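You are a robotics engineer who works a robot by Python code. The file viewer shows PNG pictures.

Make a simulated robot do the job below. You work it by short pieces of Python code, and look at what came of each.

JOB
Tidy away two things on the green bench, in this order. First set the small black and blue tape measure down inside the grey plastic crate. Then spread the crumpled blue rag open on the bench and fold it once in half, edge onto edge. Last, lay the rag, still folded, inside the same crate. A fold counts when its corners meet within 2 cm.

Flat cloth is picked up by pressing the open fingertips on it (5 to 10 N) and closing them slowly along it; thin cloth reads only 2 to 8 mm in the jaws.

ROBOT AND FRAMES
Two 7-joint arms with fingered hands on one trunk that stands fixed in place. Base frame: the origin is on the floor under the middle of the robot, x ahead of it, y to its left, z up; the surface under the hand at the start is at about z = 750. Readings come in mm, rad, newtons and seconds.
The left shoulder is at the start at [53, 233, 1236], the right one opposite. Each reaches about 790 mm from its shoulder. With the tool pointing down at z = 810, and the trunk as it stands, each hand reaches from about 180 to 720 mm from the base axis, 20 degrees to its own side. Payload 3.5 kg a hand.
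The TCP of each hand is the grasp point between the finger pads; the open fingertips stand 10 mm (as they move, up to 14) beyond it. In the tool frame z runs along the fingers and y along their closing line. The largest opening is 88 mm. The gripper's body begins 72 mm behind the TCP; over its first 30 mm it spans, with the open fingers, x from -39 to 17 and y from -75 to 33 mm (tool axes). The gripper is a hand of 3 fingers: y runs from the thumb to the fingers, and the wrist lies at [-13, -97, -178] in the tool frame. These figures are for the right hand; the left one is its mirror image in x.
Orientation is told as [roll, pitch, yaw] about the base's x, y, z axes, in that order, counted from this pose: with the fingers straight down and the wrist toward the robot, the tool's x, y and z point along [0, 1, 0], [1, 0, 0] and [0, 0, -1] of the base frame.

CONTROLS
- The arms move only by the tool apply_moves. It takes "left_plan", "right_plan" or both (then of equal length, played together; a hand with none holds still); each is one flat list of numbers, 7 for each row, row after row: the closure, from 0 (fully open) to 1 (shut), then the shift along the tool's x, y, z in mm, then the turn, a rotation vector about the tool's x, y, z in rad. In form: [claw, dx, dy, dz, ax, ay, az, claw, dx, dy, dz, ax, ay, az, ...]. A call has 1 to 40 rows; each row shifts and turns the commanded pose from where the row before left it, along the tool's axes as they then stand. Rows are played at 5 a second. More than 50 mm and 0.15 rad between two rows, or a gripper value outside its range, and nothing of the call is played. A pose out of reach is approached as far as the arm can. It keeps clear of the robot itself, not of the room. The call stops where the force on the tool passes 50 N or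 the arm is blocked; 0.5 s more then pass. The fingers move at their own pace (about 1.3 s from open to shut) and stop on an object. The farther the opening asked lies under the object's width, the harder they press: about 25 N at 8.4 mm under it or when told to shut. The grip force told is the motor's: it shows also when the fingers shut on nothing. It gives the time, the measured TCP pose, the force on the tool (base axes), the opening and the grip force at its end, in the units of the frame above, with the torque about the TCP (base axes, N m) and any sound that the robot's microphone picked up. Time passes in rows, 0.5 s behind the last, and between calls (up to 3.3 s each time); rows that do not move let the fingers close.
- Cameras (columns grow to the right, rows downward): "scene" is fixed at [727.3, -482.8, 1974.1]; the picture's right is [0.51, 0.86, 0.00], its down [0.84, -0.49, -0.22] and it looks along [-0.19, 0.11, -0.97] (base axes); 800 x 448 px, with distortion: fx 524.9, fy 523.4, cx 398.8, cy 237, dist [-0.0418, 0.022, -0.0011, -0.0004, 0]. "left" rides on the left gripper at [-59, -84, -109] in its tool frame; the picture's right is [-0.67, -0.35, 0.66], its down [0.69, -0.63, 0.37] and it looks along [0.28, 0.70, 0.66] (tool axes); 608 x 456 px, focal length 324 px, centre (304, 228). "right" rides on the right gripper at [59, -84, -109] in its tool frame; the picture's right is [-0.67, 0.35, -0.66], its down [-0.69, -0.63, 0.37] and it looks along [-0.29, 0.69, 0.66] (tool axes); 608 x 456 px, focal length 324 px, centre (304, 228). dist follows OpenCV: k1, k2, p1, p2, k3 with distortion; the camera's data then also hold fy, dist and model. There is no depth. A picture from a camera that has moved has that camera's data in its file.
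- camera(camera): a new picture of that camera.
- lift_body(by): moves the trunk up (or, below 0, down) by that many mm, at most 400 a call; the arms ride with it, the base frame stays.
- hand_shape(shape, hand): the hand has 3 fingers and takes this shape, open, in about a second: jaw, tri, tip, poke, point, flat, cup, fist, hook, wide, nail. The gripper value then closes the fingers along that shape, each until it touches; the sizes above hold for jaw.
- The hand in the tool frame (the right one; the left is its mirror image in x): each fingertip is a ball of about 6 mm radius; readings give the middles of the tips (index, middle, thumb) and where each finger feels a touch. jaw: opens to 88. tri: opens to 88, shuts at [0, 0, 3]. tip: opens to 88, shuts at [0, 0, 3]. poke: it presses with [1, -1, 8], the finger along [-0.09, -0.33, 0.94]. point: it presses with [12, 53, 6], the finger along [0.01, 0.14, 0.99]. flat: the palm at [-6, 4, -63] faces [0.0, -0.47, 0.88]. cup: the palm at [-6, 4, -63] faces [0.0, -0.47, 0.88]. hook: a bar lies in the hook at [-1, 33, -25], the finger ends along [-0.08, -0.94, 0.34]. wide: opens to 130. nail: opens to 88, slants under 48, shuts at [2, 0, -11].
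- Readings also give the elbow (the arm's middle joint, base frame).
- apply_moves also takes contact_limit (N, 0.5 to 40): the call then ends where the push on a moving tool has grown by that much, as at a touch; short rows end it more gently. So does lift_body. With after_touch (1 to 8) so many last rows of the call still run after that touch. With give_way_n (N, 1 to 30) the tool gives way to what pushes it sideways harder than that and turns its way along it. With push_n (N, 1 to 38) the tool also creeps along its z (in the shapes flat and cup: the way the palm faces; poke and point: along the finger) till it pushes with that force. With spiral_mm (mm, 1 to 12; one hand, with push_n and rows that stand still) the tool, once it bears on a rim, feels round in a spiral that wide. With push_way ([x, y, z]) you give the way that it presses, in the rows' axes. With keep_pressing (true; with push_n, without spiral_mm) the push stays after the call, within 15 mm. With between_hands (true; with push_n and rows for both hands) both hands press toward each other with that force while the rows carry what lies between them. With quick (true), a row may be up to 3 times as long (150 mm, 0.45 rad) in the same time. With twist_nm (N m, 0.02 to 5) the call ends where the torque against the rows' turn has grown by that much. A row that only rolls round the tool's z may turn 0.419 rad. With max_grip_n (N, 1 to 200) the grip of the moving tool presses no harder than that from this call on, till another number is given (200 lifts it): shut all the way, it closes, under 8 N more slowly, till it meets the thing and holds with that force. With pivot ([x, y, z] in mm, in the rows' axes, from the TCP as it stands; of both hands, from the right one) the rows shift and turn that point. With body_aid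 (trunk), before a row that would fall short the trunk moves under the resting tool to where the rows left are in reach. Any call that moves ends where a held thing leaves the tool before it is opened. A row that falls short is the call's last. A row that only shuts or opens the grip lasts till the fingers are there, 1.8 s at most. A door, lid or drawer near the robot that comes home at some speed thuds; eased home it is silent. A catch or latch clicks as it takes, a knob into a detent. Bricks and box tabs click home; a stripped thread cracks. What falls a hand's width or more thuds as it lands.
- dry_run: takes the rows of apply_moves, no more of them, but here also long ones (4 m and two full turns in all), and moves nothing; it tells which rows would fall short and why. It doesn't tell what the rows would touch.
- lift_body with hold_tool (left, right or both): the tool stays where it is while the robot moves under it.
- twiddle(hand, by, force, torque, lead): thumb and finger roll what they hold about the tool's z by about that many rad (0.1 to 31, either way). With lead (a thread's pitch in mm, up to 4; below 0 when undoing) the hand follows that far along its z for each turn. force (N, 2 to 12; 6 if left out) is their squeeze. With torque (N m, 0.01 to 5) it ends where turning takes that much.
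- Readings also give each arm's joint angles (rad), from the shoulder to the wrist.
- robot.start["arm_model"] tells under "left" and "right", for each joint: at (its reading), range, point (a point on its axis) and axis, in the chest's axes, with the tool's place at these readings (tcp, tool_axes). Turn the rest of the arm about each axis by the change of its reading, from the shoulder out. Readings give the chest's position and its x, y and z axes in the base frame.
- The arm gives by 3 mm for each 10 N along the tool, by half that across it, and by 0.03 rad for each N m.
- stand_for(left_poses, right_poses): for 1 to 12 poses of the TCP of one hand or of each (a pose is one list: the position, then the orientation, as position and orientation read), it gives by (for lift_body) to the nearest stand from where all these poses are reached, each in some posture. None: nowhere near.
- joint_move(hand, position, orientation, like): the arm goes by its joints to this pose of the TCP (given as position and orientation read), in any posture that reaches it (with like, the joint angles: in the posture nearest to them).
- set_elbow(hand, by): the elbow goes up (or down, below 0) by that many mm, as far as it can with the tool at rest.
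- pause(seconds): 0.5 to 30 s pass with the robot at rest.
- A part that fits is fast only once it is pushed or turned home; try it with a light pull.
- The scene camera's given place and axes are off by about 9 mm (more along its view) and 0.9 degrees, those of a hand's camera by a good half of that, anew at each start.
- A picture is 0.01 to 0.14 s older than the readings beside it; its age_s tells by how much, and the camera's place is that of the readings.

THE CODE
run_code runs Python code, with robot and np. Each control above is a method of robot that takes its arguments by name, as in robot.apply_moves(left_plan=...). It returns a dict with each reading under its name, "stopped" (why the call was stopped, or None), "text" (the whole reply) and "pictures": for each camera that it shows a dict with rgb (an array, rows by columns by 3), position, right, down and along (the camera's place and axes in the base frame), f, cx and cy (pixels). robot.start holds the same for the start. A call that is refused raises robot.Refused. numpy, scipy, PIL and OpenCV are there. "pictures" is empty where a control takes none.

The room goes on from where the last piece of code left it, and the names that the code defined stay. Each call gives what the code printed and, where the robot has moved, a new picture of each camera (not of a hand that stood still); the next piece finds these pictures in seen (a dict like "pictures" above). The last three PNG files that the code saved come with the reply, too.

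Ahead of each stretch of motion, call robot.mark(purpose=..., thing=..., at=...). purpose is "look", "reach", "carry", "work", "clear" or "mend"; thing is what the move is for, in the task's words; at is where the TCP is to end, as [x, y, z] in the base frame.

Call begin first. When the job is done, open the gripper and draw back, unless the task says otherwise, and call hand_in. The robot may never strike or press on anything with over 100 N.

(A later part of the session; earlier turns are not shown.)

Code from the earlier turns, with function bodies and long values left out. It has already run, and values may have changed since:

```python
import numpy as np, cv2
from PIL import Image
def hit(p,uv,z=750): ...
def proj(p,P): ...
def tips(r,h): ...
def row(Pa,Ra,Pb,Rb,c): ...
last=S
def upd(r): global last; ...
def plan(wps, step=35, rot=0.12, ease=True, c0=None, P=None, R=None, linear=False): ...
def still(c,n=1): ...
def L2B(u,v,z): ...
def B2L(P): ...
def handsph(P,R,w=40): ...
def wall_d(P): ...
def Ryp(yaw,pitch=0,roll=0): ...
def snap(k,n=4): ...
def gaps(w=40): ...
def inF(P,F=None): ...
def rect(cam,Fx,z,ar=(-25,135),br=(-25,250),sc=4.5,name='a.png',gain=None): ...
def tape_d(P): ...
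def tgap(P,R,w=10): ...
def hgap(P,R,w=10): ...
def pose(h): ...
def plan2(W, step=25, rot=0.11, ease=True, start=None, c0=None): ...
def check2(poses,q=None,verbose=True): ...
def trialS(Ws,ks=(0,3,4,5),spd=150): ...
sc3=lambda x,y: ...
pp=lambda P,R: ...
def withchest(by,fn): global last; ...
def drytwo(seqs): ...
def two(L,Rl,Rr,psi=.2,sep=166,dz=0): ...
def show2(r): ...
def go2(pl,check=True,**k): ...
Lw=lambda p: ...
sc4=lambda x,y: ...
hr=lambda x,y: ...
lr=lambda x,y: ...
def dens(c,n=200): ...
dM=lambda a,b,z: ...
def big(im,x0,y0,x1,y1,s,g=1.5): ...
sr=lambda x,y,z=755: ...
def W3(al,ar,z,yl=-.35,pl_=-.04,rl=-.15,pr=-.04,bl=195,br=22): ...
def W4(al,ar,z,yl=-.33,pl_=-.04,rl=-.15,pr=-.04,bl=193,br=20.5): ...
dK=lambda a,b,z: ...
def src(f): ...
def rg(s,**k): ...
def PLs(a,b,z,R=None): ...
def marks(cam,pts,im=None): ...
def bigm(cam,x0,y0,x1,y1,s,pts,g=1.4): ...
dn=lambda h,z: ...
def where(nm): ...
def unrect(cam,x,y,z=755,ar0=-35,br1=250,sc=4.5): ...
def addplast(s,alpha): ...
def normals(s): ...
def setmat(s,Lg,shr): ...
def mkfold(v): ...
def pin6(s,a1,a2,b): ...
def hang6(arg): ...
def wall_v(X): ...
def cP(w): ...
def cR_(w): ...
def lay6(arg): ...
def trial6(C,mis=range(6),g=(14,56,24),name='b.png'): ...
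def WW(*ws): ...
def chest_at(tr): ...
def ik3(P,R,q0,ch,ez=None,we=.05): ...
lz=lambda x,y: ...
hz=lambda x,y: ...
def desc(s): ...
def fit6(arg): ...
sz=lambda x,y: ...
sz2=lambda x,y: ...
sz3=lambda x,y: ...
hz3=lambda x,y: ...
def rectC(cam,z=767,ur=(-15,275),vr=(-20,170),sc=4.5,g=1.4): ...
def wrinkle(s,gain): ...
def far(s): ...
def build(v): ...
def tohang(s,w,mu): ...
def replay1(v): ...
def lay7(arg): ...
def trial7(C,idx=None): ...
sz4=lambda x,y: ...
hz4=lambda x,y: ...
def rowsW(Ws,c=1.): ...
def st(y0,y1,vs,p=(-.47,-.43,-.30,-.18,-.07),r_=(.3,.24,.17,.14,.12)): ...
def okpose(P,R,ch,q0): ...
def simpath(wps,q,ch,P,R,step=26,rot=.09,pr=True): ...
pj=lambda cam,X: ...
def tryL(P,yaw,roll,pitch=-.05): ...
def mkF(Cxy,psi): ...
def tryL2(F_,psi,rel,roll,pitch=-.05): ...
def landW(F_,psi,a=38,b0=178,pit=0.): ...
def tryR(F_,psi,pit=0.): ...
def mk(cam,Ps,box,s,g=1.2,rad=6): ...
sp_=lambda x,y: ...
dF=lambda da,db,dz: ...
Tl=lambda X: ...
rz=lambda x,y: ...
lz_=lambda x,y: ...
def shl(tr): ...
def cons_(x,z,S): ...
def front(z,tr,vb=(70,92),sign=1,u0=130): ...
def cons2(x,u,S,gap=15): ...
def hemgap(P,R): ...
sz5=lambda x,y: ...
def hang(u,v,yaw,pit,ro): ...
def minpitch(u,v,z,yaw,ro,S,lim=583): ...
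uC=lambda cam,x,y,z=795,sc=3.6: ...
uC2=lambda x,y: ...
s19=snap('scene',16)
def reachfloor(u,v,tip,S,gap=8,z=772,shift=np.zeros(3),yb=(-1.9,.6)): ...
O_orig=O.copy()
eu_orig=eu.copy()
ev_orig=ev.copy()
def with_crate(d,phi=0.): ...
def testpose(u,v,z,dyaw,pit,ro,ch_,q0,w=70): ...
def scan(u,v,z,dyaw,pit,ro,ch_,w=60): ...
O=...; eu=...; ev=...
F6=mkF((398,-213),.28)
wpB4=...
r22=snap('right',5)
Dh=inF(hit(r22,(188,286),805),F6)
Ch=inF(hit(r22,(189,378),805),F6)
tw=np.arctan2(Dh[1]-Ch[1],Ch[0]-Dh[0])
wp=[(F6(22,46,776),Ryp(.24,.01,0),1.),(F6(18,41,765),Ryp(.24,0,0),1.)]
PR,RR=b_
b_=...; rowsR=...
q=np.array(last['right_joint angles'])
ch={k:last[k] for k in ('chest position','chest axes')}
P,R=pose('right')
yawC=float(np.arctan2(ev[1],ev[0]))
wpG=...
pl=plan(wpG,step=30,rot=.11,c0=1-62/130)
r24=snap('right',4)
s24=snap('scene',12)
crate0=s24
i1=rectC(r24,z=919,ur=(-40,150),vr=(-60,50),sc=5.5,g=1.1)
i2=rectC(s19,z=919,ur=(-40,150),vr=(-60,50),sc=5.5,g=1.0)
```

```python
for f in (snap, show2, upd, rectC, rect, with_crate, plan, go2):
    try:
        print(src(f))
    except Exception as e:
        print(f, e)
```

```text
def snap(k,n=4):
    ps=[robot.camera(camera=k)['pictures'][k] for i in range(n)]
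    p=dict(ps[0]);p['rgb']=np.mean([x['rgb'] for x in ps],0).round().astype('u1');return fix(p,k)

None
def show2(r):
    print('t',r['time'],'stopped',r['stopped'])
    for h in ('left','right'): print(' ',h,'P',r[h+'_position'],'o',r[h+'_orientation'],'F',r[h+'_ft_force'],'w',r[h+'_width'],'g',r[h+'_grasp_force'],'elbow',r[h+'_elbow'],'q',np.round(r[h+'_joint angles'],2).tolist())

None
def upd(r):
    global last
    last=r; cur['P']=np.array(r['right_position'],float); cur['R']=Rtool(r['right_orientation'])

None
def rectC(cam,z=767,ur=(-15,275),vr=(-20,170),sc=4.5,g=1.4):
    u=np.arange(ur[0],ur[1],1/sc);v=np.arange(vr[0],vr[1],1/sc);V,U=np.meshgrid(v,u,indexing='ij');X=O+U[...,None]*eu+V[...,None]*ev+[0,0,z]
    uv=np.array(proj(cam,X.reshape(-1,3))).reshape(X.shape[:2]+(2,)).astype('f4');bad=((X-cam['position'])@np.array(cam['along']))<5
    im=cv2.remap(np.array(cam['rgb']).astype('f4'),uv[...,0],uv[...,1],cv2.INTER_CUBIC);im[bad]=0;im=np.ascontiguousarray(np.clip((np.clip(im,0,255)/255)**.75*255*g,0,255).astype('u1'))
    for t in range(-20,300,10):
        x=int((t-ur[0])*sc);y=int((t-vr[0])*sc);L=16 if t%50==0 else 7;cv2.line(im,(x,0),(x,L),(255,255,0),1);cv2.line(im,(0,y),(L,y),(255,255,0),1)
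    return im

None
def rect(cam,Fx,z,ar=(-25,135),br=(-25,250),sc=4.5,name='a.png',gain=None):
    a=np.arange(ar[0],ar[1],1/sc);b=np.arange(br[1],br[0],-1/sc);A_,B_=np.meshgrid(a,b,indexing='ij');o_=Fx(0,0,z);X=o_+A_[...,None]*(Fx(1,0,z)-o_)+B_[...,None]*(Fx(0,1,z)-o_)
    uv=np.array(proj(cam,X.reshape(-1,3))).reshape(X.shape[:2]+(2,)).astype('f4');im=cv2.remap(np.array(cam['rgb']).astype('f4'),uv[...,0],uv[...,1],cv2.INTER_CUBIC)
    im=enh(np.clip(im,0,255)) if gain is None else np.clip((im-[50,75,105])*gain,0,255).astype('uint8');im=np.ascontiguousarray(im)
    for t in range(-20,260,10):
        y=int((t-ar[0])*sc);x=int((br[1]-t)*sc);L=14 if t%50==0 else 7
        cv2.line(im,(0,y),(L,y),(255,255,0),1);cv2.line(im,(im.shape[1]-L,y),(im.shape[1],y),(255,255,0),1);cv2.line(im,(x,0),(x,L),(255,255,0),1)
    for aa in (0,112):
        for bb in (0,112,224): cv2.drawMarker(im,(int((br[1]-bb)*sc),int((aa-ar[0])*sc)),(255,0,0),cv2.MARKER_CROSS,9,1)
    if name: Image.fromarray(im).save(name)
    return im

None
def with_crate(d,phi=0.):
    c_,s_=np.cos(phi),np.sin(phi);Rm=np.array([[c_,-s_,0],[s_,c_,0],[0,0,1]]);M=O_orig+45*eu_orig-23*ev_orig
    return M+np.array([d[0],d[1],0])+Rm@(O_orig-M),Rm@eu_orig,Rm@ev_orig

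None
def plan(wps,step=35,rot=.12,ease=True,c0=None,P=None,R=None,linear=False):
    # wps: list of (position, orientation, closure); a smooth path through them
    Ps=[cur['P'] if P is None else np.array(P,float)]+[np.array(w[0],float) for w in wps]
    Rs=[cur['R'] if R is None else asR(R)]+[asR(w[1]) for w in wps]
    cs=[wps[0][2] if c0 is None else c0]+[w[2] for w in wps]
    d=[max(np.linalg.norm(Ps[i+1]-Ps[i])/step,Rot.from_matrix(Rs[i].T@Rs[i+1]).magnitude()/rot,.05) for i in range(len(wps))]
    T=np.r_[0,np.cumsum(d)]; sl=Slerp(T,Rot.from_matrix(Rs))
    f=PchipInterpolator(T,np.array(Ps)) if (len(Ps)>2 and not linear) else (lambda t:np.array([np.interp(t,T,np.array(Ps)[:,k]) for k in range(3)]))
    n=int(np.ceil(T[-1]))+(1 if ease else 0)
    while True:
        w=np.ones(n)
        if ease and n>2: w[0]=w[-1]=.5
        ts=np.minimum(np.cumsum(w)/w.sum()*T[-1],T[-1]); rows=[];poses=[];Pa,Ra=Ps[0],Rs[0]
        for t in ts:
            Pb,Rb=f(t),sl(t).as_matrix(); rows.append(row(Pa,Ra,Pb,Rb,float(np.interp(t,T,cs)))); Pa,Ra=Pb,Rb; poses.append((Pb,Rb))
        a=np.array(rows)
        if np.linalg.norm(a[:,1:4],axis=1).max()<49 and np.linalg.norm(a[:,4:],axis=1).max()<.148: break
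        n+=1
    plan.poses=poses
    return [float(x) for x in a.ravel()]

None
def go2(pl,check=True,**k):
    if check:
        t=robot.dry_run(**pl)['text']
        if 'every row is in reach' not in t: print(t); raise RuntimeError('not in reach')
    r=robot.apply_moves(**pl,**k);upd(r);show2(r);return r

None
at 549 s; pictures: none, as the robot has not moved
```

```python
sA=snap('scene',4); rA=snap('right',3)
Image.fromarray(sA['rgb']).resize((1600,896),Image.LANCZOS).save('s.png')
Image.fromarray(rA['rgb']).resize((1216,912),Image.LANCZOS).save('r.png')
rect(sA,F6,756,ar=(-40,150),br=(-30,270),sc=4,name='a.png')
show2(last)
print(O,eu,ev)
```

```text
t 548.6 stopped None
  left P [519.4, 111.7, 1028.2] o [-0.001, -0.085, -0.2] F [-0.8, -0.9, 0.0] w 85.2 g 0.0 elbow [329.4, 419.1, 1161.4] q [2.06, 1.25, -1.21, 2.12, 1.86, -1.66, 1.71]
  right P [541.7, -632.8, 973.6] o [0.0, -0.042, -1.304] F [0.5, -0.8, -0.6] w 63.1 g 0.1 elbow [224.3, -517.3, 1061.0] q [1.05, 1.58, -0.41, 1.31, 1.58, -2.06, 1.89]
[ 504. -679.    0.] [0.96 0.27 0.  ] [ 0.27 -0.96  0.  ]
at 549 s; pictures: s.png, r.png, a.png
```

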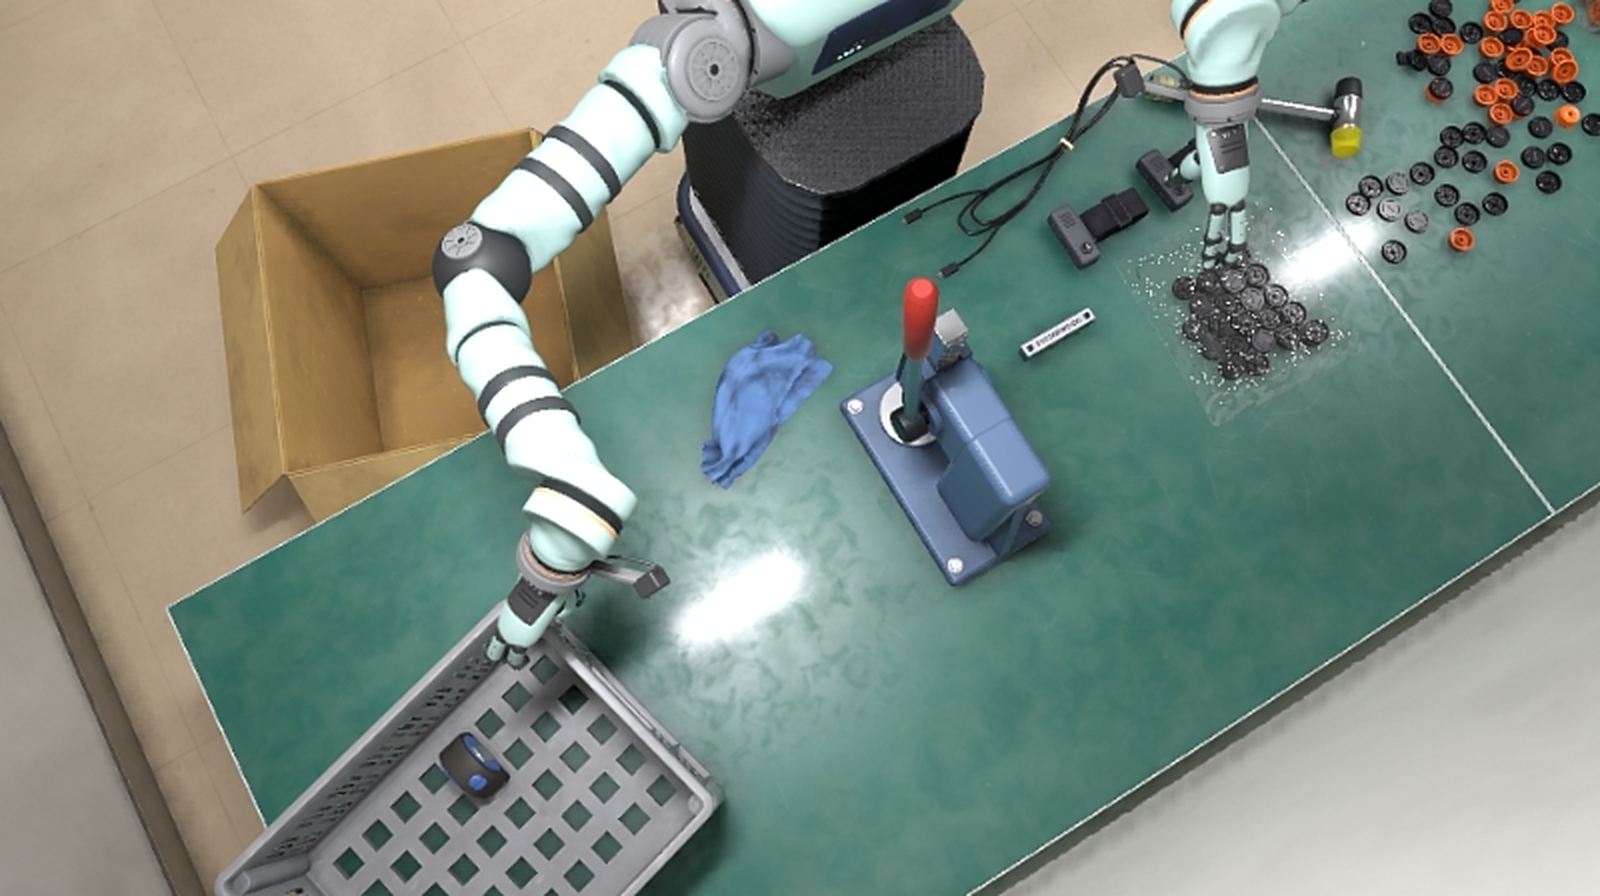

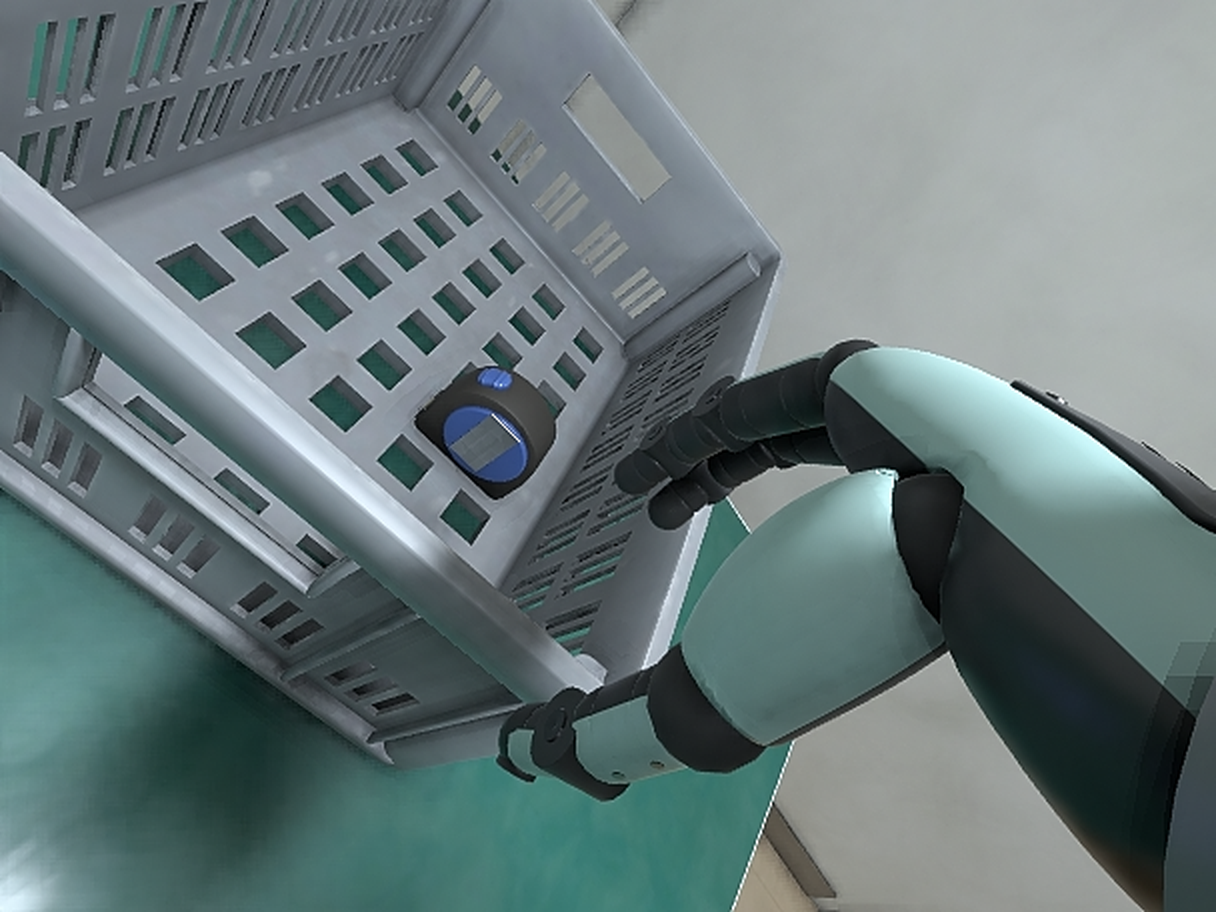

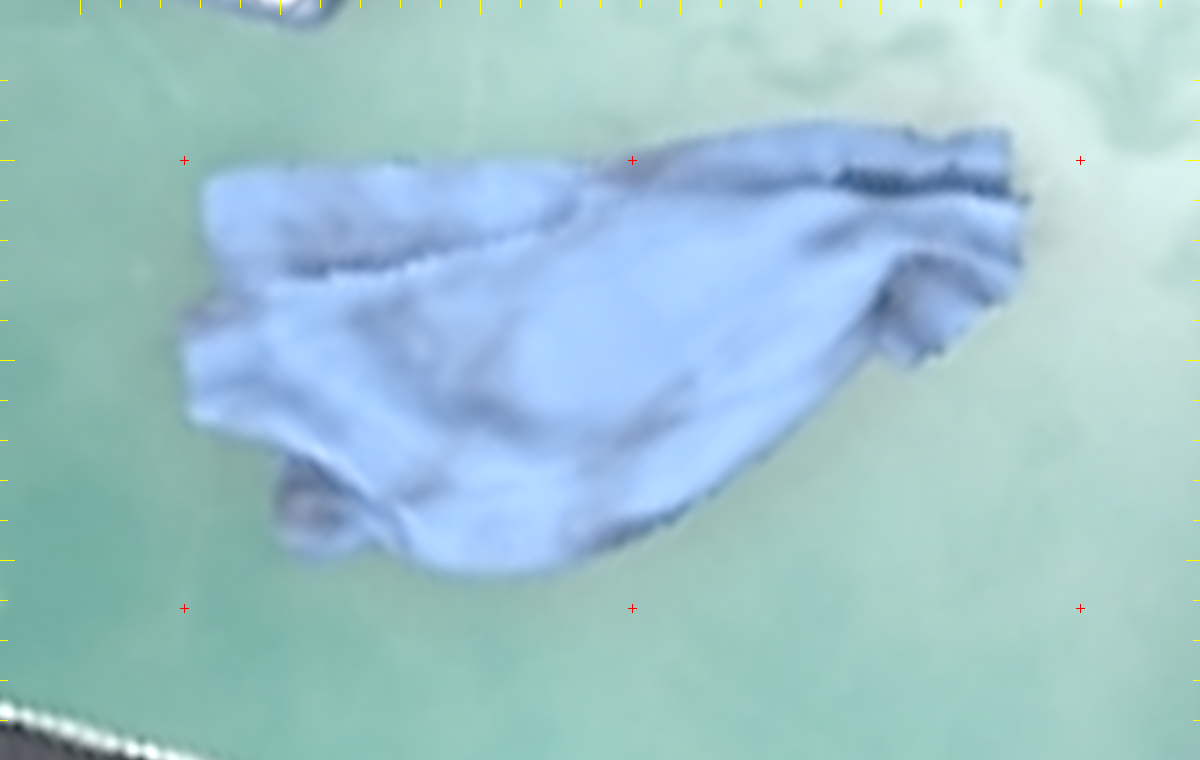

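```python
for f in (simpath, hgap, tgap, scan, testpose, gaps, mkF, plan2, still, rowsW, tips):
    try: src(f)
    except Exception as e: print(f,e)
print([F6(a,b,756).round() for a,b in ((0,15),(50,42),(0,220),(100,195))])
print(tips(last,'right'))
```

```text
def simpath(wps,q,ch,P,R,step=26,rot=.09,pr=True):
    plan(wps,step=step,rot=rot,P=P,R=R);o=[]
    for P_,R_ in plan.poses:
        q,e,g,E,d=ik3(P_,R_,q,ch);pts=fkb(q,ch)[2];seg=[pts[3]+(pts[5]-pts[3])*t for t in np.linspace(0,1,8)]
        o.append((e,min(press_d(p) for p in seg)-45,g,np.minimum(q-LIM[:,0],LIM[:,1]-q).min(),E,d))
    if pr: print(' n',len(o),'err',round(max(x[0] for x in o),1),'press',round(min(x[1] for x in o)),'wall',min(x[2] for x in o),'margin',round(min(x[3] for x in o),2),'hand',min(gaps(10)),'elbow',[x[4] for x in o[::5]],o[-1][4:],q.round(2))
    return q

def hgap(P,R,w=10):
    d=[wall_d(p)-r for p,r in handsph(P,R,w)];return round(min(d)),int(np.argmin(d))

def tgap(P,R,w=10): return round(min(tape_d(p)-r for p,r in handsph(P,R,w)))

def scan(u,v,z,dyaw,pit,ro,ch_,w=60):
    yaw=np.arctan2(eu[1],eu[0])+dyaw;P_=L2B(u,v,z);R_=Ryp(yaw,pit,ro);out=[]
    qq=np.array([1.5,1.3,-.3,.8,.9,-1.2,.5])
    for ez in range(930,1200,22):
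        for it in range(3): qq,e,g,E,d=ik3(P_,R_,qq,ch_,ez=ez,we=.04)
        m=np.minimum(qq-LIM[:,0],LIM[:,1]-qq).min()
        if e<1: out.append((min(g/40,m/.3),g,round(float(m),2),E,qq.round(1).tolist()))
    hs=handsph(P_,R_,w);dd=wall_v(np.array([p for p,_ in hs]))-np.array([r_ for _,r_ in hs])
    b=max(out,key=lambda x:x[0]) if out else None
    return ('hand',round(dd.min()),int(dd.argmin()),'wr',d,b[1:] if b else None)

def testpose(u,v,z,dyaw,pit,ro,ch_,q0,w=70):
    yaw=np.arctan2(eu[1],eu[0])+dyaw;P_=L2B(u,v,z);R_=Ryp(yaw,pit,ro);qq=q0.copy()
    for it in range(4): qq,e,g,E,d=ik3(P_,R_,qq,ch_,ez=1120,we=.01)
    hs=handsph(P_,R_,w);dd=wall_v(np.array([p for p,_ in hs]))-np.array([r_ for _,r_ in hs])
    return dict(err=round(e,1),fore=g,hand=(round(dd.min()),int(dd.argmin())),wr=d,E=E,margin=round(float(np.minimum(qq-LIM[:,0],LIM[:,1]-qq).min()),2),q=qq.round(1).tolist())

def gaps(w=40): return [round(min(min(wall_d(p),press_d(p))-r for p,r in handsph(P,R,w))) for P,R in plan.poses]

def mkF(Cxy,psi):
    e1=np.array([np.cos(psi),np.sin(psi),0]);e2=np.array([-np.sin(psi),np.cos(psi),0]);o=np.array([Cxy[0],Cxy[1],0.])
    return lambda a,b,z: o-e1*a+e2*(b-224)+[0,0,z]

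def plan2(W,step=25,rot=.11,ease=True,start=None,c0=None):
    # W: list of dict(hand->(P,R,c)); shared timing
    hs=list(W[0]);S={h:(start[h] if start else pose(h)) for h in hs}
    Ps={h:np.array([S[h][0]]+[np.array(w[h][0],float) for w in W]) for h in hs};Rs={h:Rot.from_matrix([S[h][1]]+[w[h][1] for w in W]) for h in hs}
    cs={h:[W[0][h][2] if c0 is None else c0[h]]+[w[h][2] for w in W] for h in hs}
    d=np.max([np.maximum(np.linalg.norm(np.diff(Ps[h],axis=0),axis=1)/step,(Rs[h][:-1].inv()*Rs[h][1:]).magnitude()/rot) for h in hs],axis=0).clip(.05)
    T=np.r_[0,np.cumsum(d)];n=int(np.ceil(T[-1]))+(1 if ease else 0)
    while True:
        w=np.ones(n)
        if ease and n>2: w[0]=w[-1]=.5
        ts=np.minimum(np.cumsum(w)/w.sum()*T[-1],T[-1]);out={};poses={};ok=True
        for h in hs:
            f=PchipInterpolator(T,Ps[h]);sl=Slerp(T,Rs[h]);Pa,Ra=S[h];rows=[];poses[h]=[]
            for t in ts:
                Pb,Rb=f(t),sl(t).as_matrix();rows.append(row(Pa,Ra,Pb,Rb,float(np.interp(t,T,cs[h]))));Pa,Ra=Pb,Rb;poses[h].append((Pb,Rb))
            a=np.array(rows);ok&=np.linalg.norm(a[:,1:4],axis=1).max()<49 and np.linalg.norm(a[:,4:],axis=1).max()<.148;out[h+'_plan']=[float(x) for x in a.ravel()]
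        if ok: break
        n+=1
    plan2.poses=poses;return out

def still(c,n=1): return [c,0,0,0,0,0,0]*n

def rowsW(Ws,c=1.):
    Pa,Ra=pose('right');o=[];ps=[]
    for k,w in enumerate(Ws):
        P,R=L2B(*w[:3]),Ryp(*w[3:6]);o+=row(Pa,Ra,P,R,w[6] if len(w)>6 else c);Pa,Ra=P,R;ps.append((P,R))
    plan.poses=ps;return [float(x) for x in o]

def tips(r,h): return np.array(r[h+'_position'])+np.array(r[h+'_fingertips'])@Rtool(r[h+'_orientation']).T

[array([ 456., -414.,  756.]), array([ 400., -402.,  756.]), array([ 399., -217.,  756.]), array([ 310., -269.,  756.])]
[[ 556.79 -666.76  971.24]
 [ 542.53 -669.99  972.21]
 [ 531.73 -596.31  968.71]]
at 549 s; pictures: none, as the robot has not moved
```

```python
ch={k:last[k] for k in ('chest position','chest axes')}
q=np.array(last['right_joint angles']);P,R=pose('right')
cg=1-56/130
G=L2B(48,-22,910);Rg=Ryp(-1.302,-.04,0)
wps=[(L2B(48,-23,945),Rg,1-62/130),(G,Rg,cg)]
q1=simpath(wps,q,ch,P,R)
D=np.array([-160,160,0.])
q2=simpath([(G+D*.5,Rg,1),(G+D,Rg,1)],q1,ch,G,Rg)
robot.mark(purpose='reach',thing='grey plastic crate',at=[float(x) for x in G])
pl=plan(wps,step=14,c0=1-62/130)
r=go2(dict(right_plan=pl),contact_limit=5)
print(B2L(r['right_position']),[B2L(t).round() for t in tips(r,'right')])
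```

```text
n 4 err 0.0 press 256 wall 148 margin 0.85 hand -11 elbow [[228, -517, 1057]] ([222, -520, 1040], 503) [ 0.91  1.54 -0.42  1.3   1.47 -1.85  1.85]
 n 10 err 0.0 press 178 wall 153 margin 0.18 hand -14 elbow [[211, -524, 1047], [138, -506, 1168]] ([107, -473, 1221], 285) [ 0.68  2.33 -0.62  2.33  1.77 -1.49  2.49]
t 551.8 stopped None
  left P [519.4, 111.4, 1028.2] o [-0.001, -0.083, -0.2] F [-0.1, 0.7, -0.1] w 85.2 g 0.0 elbow [329.4, 419.1, 1161.4] q [2.06, 1.24, -1.21, 2.12, 1.86, -1.66, 1.71]
  right P [544.3, -646.4, 911.9] o [0.0, -0.044, -1.302] F [0.2, 0.2, -0.1] w 57.5 g 0.2 elbow [215.4, -521.7, 1041.8] q [0.91, 1.55, -0.42, 1.31, 1.47, -1.85, 1.86]
[ 47.51 -20.73 911.9 ] [array([ 53.,  14., 909.]), array([ 39.,  13., 911.]), array([ 48., -56., 908.])]
at 552 s; pictures: scene, right
```

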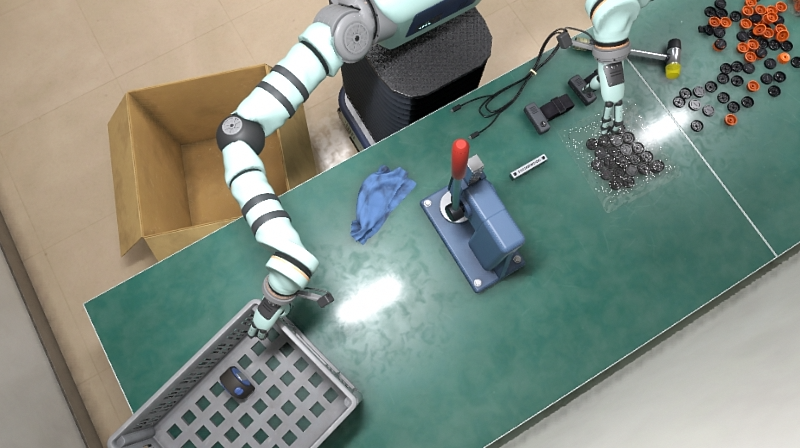

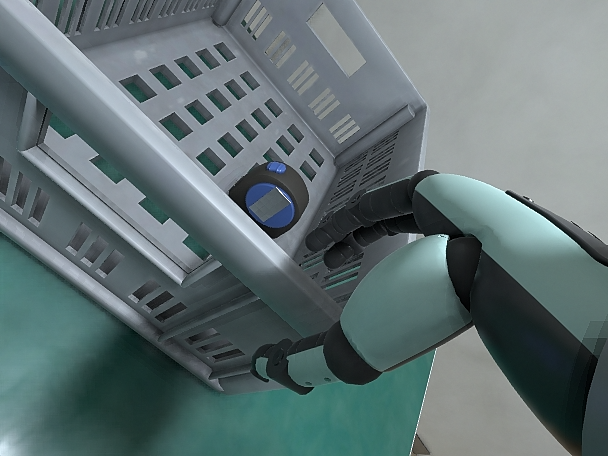

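```python
r=robot.apply_moves(right_plan=still(1-30/130)+still(1-18/130)+still(1-8/130)+still(1.,2),max_grip_n=20);upd(r);show2(r)
print(r['text'][-900:])
print([B2L(t).round() for t in tips(r,'right')])
```

```text
t 554.2 stopped None
  left P [519.0, 110.3, 1030.1] o [-0.001, -0.085, -0.2] F [-0.7, -0.6, 0.3] w 85.2 g 0.1 elbow [326.4, 417.8, 1159.7] q [2.06, 1.24, -1.21, 2.12, 1.86, -1.66, 1.71]
  right P [543.4, -644.9, 911.7] o [0.002, -0.045, -1.303] F [-2.2, 1.7, 0.6] w 9.3 g 20.0 elbow [219.5, -520.8, 1043.7] q [0.91, 1.55, -0.42, 1.31, 1.47, -1.85, 1.86]
ertips: [[-4.5, 47.8, 3.3], [9.7, 48.1, 4.0], [0.0, -49.9, 0.6]]
left_joint angles: [2.056, 1.244, -1.206, 2.119, 1.861, -1.656, 1.709]
left_elbow: [326.4, 417.8, 1159.7]
right_position: [543.4, -644.9, 911.7]
right_orientation: [0.002, -0.045, -1.303]
right_ft_force: [-2.2, 1.7, 0.6]
right_mean force: [-0.58, 0.6, 0.07]
right_moment: [-0.01, 0.02, -0.05]
right_width: 9.3
right_grasp_force: 20.0
right_shape: wide
right_fingertips: [[5.7, 7.2, 1.5], [-8.7, 7.9, 2.7], [1.4, -9.8, 1.3]]
right_touch: [[5.8, 4.0, 2.1], [-9.1, 3.6, 2.3], [1.0, -6.6, 2.5]]
right_joint angles: [0.909, 1.55, -0.421, 1.311, 1.473, -1.854, 1.857]
right_elbow: [219.5, -520.8, 1043.7]
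right joints allow a turn about the tool's z of: [1.047, -1.92]
trunk travel left (down, up): [-125.0, 329.0]
chest position: [58.9, -1.1, 1038.8]
chest axes: [[0.9588, 0.0001, -0.2841], [0.0001, 1.0, 0.0008], [0.2841, -0.0008, 0.9588]]
[array([ 53., -15., 911.]), array([ 38., -14., 909.]), array([ 48., -32., 910.])]
at 554 s; pictures: scene, right
```

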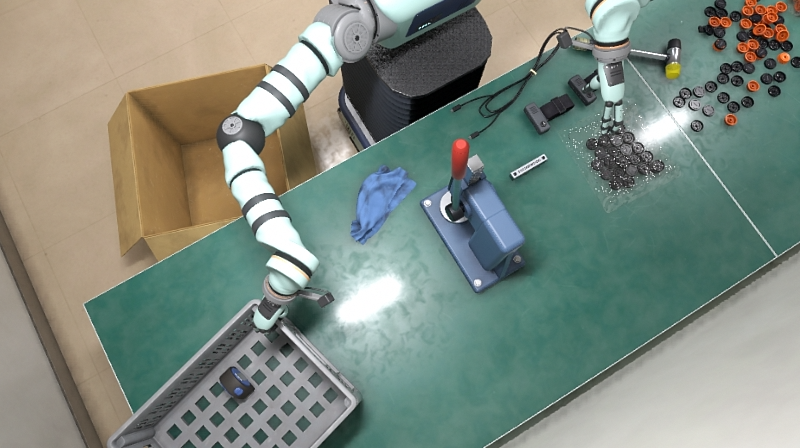

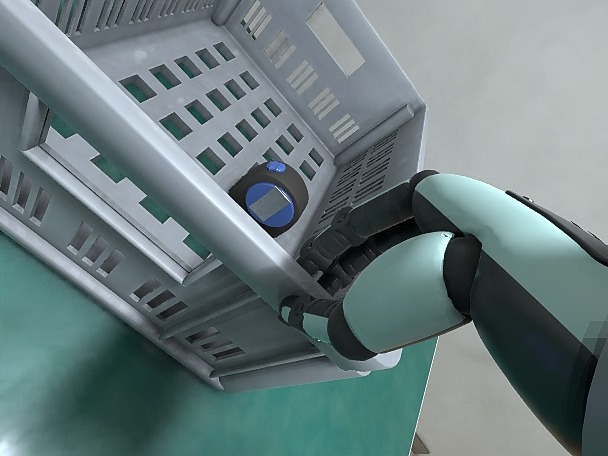

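```python
G0,RG0=pose('right');print(G0)
Dn=np.array([-152,160,0.]);dn=Dn/np.linalg.norm(Dn)
robot.mark(purpose='work',thing='grey plastic crate',at=[float(x) for x in G0+Dn])
r=go2(dict(right_plan=plan([(G0+dn*25,RG0,1.)],step=5,c0=1.)),contact_limit=16)
print(r['right_mean force'] if 'right_mean force' in r else None, r['right_moment'],r['right_fingertips'],r['right_touch'])
```

```text
[ 543.4 -644.9  911.7]
t 555.8 stopped None
  left P [519.5, 110.2, 1029.8] o [-0.001, -0.083, -0.2] F [-0.7, -0.3, 0.0] w 85.2 g 0.1 elbow [330.2, 418.0, 1160.2] q [2.06, 1.24, -1.21, 2.12, 1.86, -1.66, 1.71]
  right P [527.5, -629.3, 912.0] o [0.003, -0.047, -1.301] F [3.0, -3.5, 2.7] w 9.4 g 19.6 elbow [197.0, -526.6, 1057.9] q [0.81, 1.64, -0.4, 1.45, 1.55, -1.85, 1.96]
None [-0.03, 0.0, 0.04] [[2.3, 8.0, 3.5], [-10.4, 9.5, 2.2], [0.2, -7.8, 1.1]] [[2.8, 5.3, 1.7], [-9.5, 6.2, 2.2], [-0.4, -4.7, 0.4]]
at 556 s; pictures: scene, right
```

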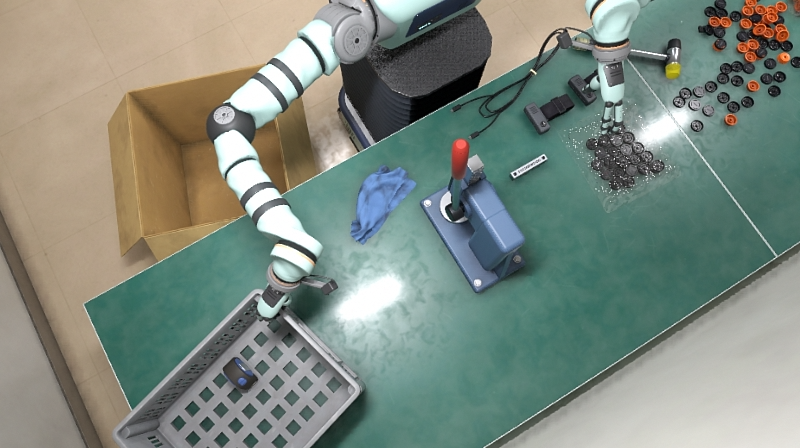

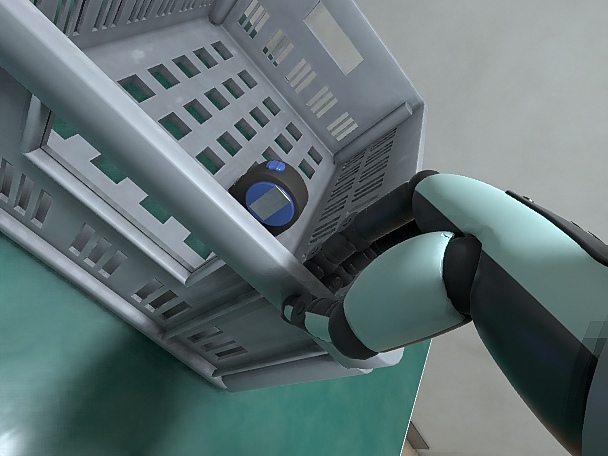

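```python
ch={k:last[k] for k in ('chest position','chest axes')}
q=np.array(last['right_joint angles']);P,R=pose('right')
Gt=G0+np.array([-155,160,0.])
q2=simpath([(Gt,RG0,1)],q,ch,P,R,step=12)
pl=plan([(Gt,RG0,1.)],step=12,c0=1.)
print(len(pl)//7)
r=go2(dict(right_plan=pl))
print(r['right_moment'],r['right_fingertips'],r['right_touch'],r['trunk travel left (down, up)'])
```

```text
n 18 err 0.0 press 175 wall 163 margin 0.19 hand -10 elbow [[196, -528, 1060], [159, -524, 1119], [136, -502, 1178], [116, -480, 1214]] ([111, -473, 1222], 287) [ 0.65  2.33 -0.59  2.32  1.78 -1.5   2.5 ]
18
t 559.7 stopped None
  left P [519.5, 110.2, 1029.9] o [-0.001, -0.083, -0.2] F [-0.2, 0.2, 0.0] w 85.2 g 0.1 elbow [326.9, 419.7, 1160.7] q [2.06, 1.24, -1.21, 2.12, 1.86, -1.66, 1.71]
  right P [390.4, -483.9, 911.2] o [0.001, -0.045, -1.3] F [4.1, -3.5, 3.1] w 10.8 g 19.9 elbow [108.2, -468.3, 1228.0] q [0.63, 2.35, -0.57, 2.33, 1.78, -1.47, 2.49]
[0.01, -0.02, 0.04] [[1.2, 8.0, 2.1], [-9.2, 9.3, 1.9], [-1.0, -8.5, 1.8]] [[1.1, 4.5, 1.1], [-9.3, 6.1, 2.4], [-1.1, -5.1, 0.4]] [-125.0, 329.0]
at 560 s; pictures: scene, right
```

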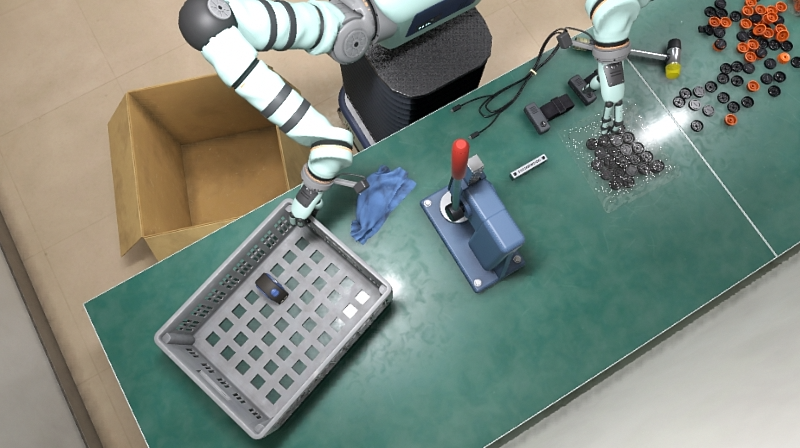

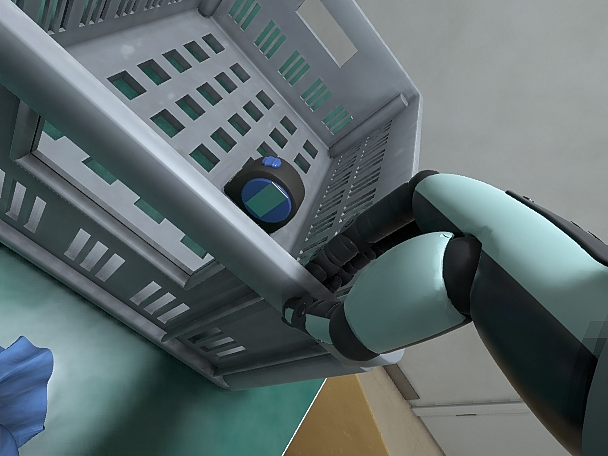

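```python
sB=snap('scene',4)
def rimpic(cam,Oq,euq,evq,z=919,sc=2.2):
    u=np.arange(-50,310,1/sc);v=np.arange(-60,410,1/sc);V,U=np.meshgrid(v,u,indexing='xy');V=V.T;U=U.T
    X=Oq+U[...,None]*euq+V[...,None]*evq+[0,0,z]
    uv=np.array(proj(cam,X.reshape(-1,3))).reshape(X.shape[:2]+(2,)).astype('f4')
    im=cv2.remap(np.array(cam['rgb']),uv[...,0],uv[...,1],cv2.INTER_CUBIC);im=np.ascontiguousarray(im)
    p=lambda u_,v_:(int((u_+50)*sc),int((v_+60)*sc))
    cv2.rectangle(im,p(-19,-28),p(279,374),(255,0,0),1)
    return im
On,eun,evn=with_crate((-153,161),0.)
Image.fromarray(np.hstack([rimpic(crate0,O_orig,eu_orig,ev_orig),rimpic(sB,On,eun,evn)])).save('a.png')
Image.fromarray(np.hstack([rimpic(crate0,O_orig,eu_orig,ev_orig,766),rimpic(sB,On,eun,evn,766)])).save('b.png')
```

```text
at 560 s; pictures: a.png, b.png
```

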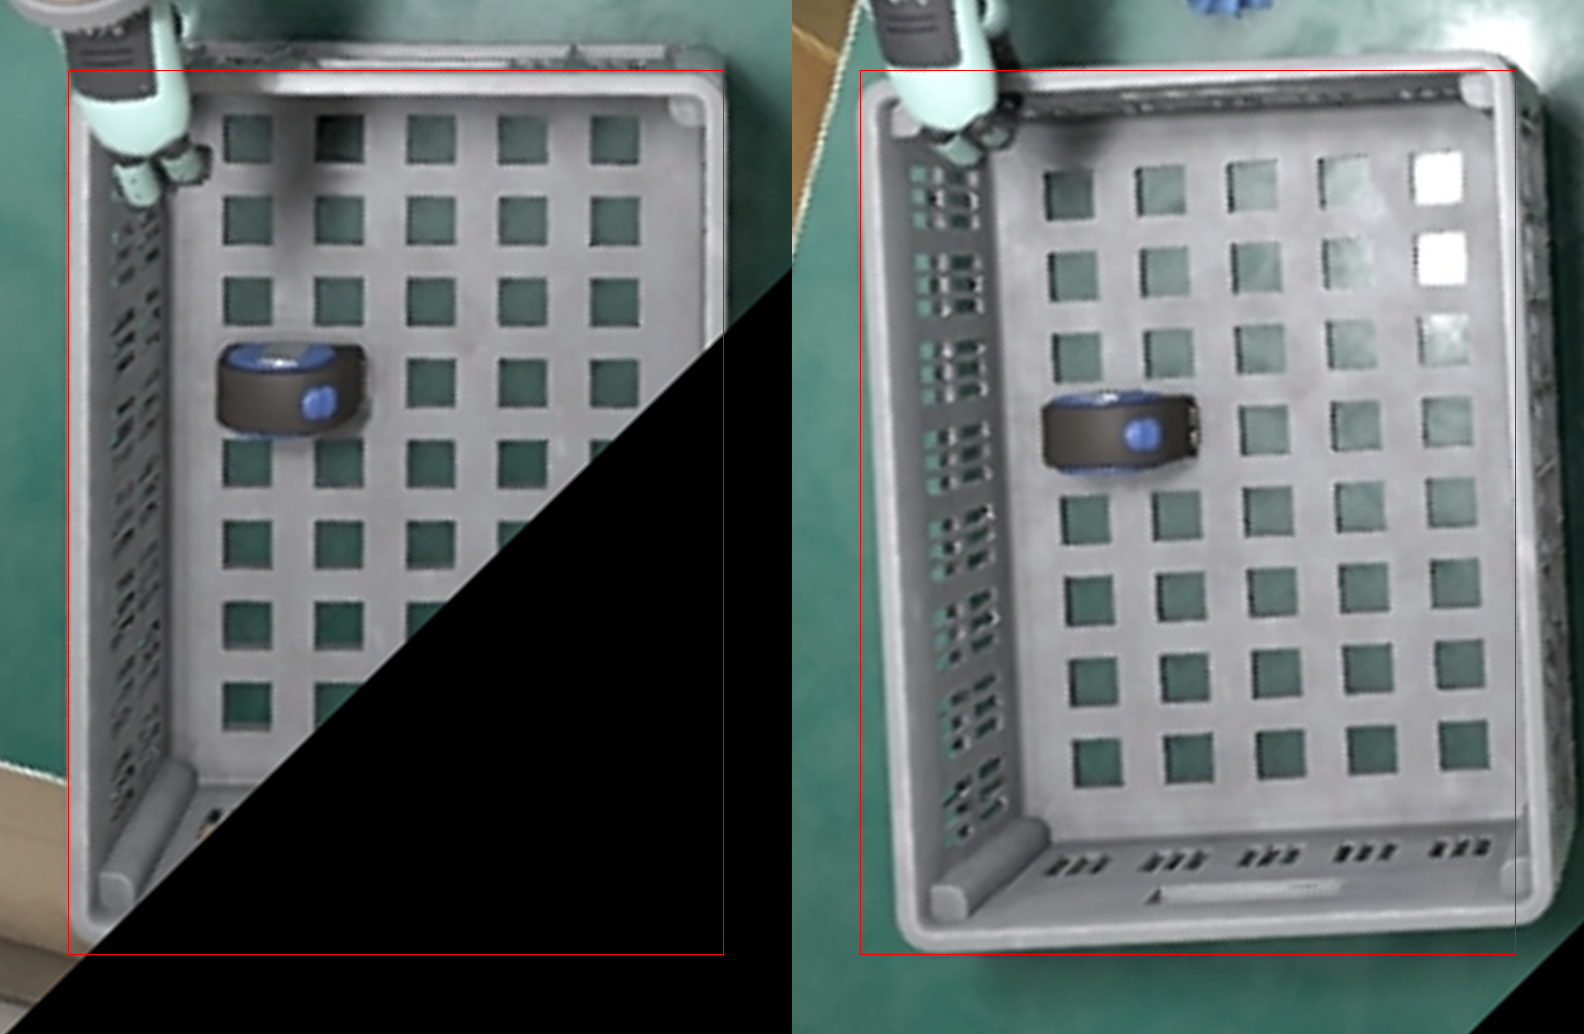

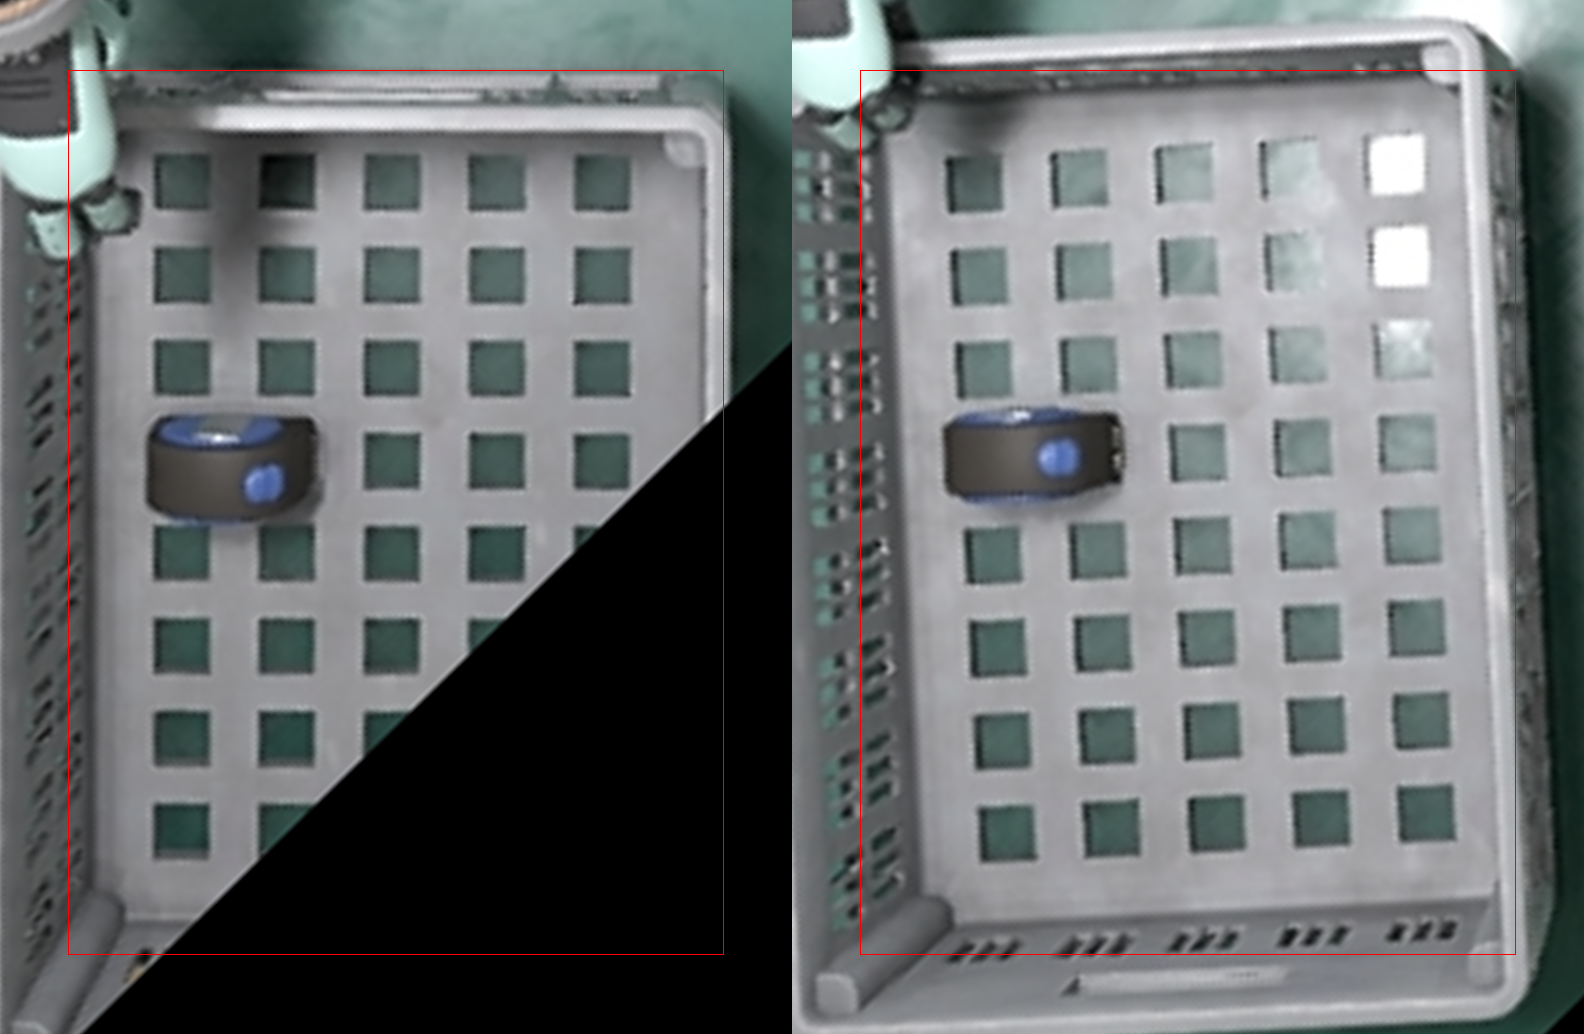

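```python
O,eu,ev=with_crate((-155,160),.047);print(O,eu,ev,np.arctan2(ev[1],ev[0]))
Image.fromarray(np.hstack([rimpic(crate0,O_orig,eu_orig,ev_orig,766),rimpic(sB,O,eu,ev,766)])).save('b.png')
for f in (wall_d,wall_v,tape_d,L2B,B2L,check2,handsph): src(f)
ch={k:last[k] for k in ('chest position','chest axes')}
q=np.array(last['right_joint angles']);P,R=pose('right')
wps=[(P+[0,0,42],R,.55),((405,-455,972),Ryp(-.85,-.04,0),.6),((424,-408,950),Ryp(-.25,-.04,-.08),.65),(F6(18,41,870),Ryp(.15,-.04,-.15),.69)]
q1=simpath(wps,q,ch,P,R);print(gaps(50))
q2=simpath([(F6(18,41,762),Ryp(.15,-.04,-.15),.69)],q1,ch,*plan.poses[-1]);print(gaps(50))
```

```text
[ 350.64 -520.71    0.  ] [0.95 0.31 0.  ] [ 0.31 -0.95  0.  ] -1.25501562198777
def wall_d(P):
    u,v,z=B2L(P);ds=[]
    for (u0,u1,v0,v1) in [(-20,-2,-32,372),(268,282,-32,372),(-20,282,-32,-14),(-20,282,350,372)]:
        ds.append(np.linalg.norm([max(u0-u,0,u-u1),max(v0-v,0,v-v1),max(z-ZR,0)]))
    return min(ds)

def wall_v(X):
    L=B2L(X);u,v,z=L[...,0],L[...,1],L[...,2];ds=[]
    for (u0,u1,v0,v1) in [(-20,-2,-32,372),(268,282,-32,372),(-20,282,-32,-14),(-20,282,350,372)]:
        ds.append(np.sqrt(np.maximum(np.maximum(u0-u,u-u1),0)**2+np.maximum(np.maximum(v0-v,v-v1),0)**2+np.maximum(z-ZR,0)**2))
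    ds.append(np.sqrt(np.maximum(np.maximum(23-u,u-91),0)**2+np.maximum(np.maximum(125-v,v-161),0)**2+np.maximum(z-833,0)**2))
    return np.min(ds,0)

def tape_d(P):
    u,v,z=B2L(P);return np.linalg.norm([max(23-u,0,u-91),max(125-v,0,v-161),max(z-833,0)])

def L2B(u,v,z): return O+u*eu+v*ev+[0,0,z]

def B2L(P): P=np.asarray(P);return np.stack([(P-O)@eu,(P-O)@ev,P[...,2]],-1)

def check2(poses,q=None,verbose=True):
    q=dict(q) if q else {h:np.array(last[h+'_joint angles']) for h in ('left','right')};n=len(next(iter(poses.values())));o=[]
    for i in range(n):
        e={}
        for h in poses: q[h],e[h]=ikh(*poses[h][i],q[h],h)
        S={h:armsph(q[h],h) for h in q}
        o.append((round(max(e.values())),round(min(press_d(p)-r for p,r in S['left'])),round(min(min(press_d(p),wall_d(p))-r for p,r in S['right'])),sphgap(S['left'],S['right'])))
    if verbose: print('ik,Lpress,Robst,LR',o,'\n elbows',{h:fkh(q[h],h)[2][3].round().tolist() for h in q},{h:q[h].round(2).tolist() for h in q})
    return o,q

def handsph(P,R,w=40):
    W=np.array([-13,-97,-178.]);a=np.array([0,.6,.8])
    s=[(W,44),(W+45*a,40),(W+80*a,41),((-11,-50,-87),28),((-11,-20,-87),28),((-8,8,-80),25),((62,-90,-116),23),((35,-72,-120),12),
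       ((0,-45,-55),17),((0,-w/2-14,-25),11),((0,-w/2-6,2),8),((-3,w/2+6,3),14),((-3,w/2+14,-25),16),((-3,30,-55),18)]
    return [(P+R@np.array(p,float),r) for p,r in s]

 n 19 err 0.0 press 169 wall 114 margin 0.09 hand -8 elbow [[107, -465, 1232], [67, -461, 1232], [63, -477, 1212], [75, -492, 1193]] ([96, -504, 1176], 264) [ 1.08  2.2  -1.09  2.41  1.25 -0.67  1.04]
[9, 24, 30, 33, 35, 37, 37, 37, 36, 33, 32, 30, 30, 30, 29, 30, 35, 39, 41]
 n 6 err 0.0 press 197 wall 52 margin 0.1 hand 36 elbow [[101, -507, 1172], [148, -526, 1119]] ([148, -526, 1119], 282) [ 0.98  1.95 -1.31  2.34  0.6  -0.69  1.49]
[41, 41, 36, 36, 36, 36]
at 560 s; pictures: b.png
```

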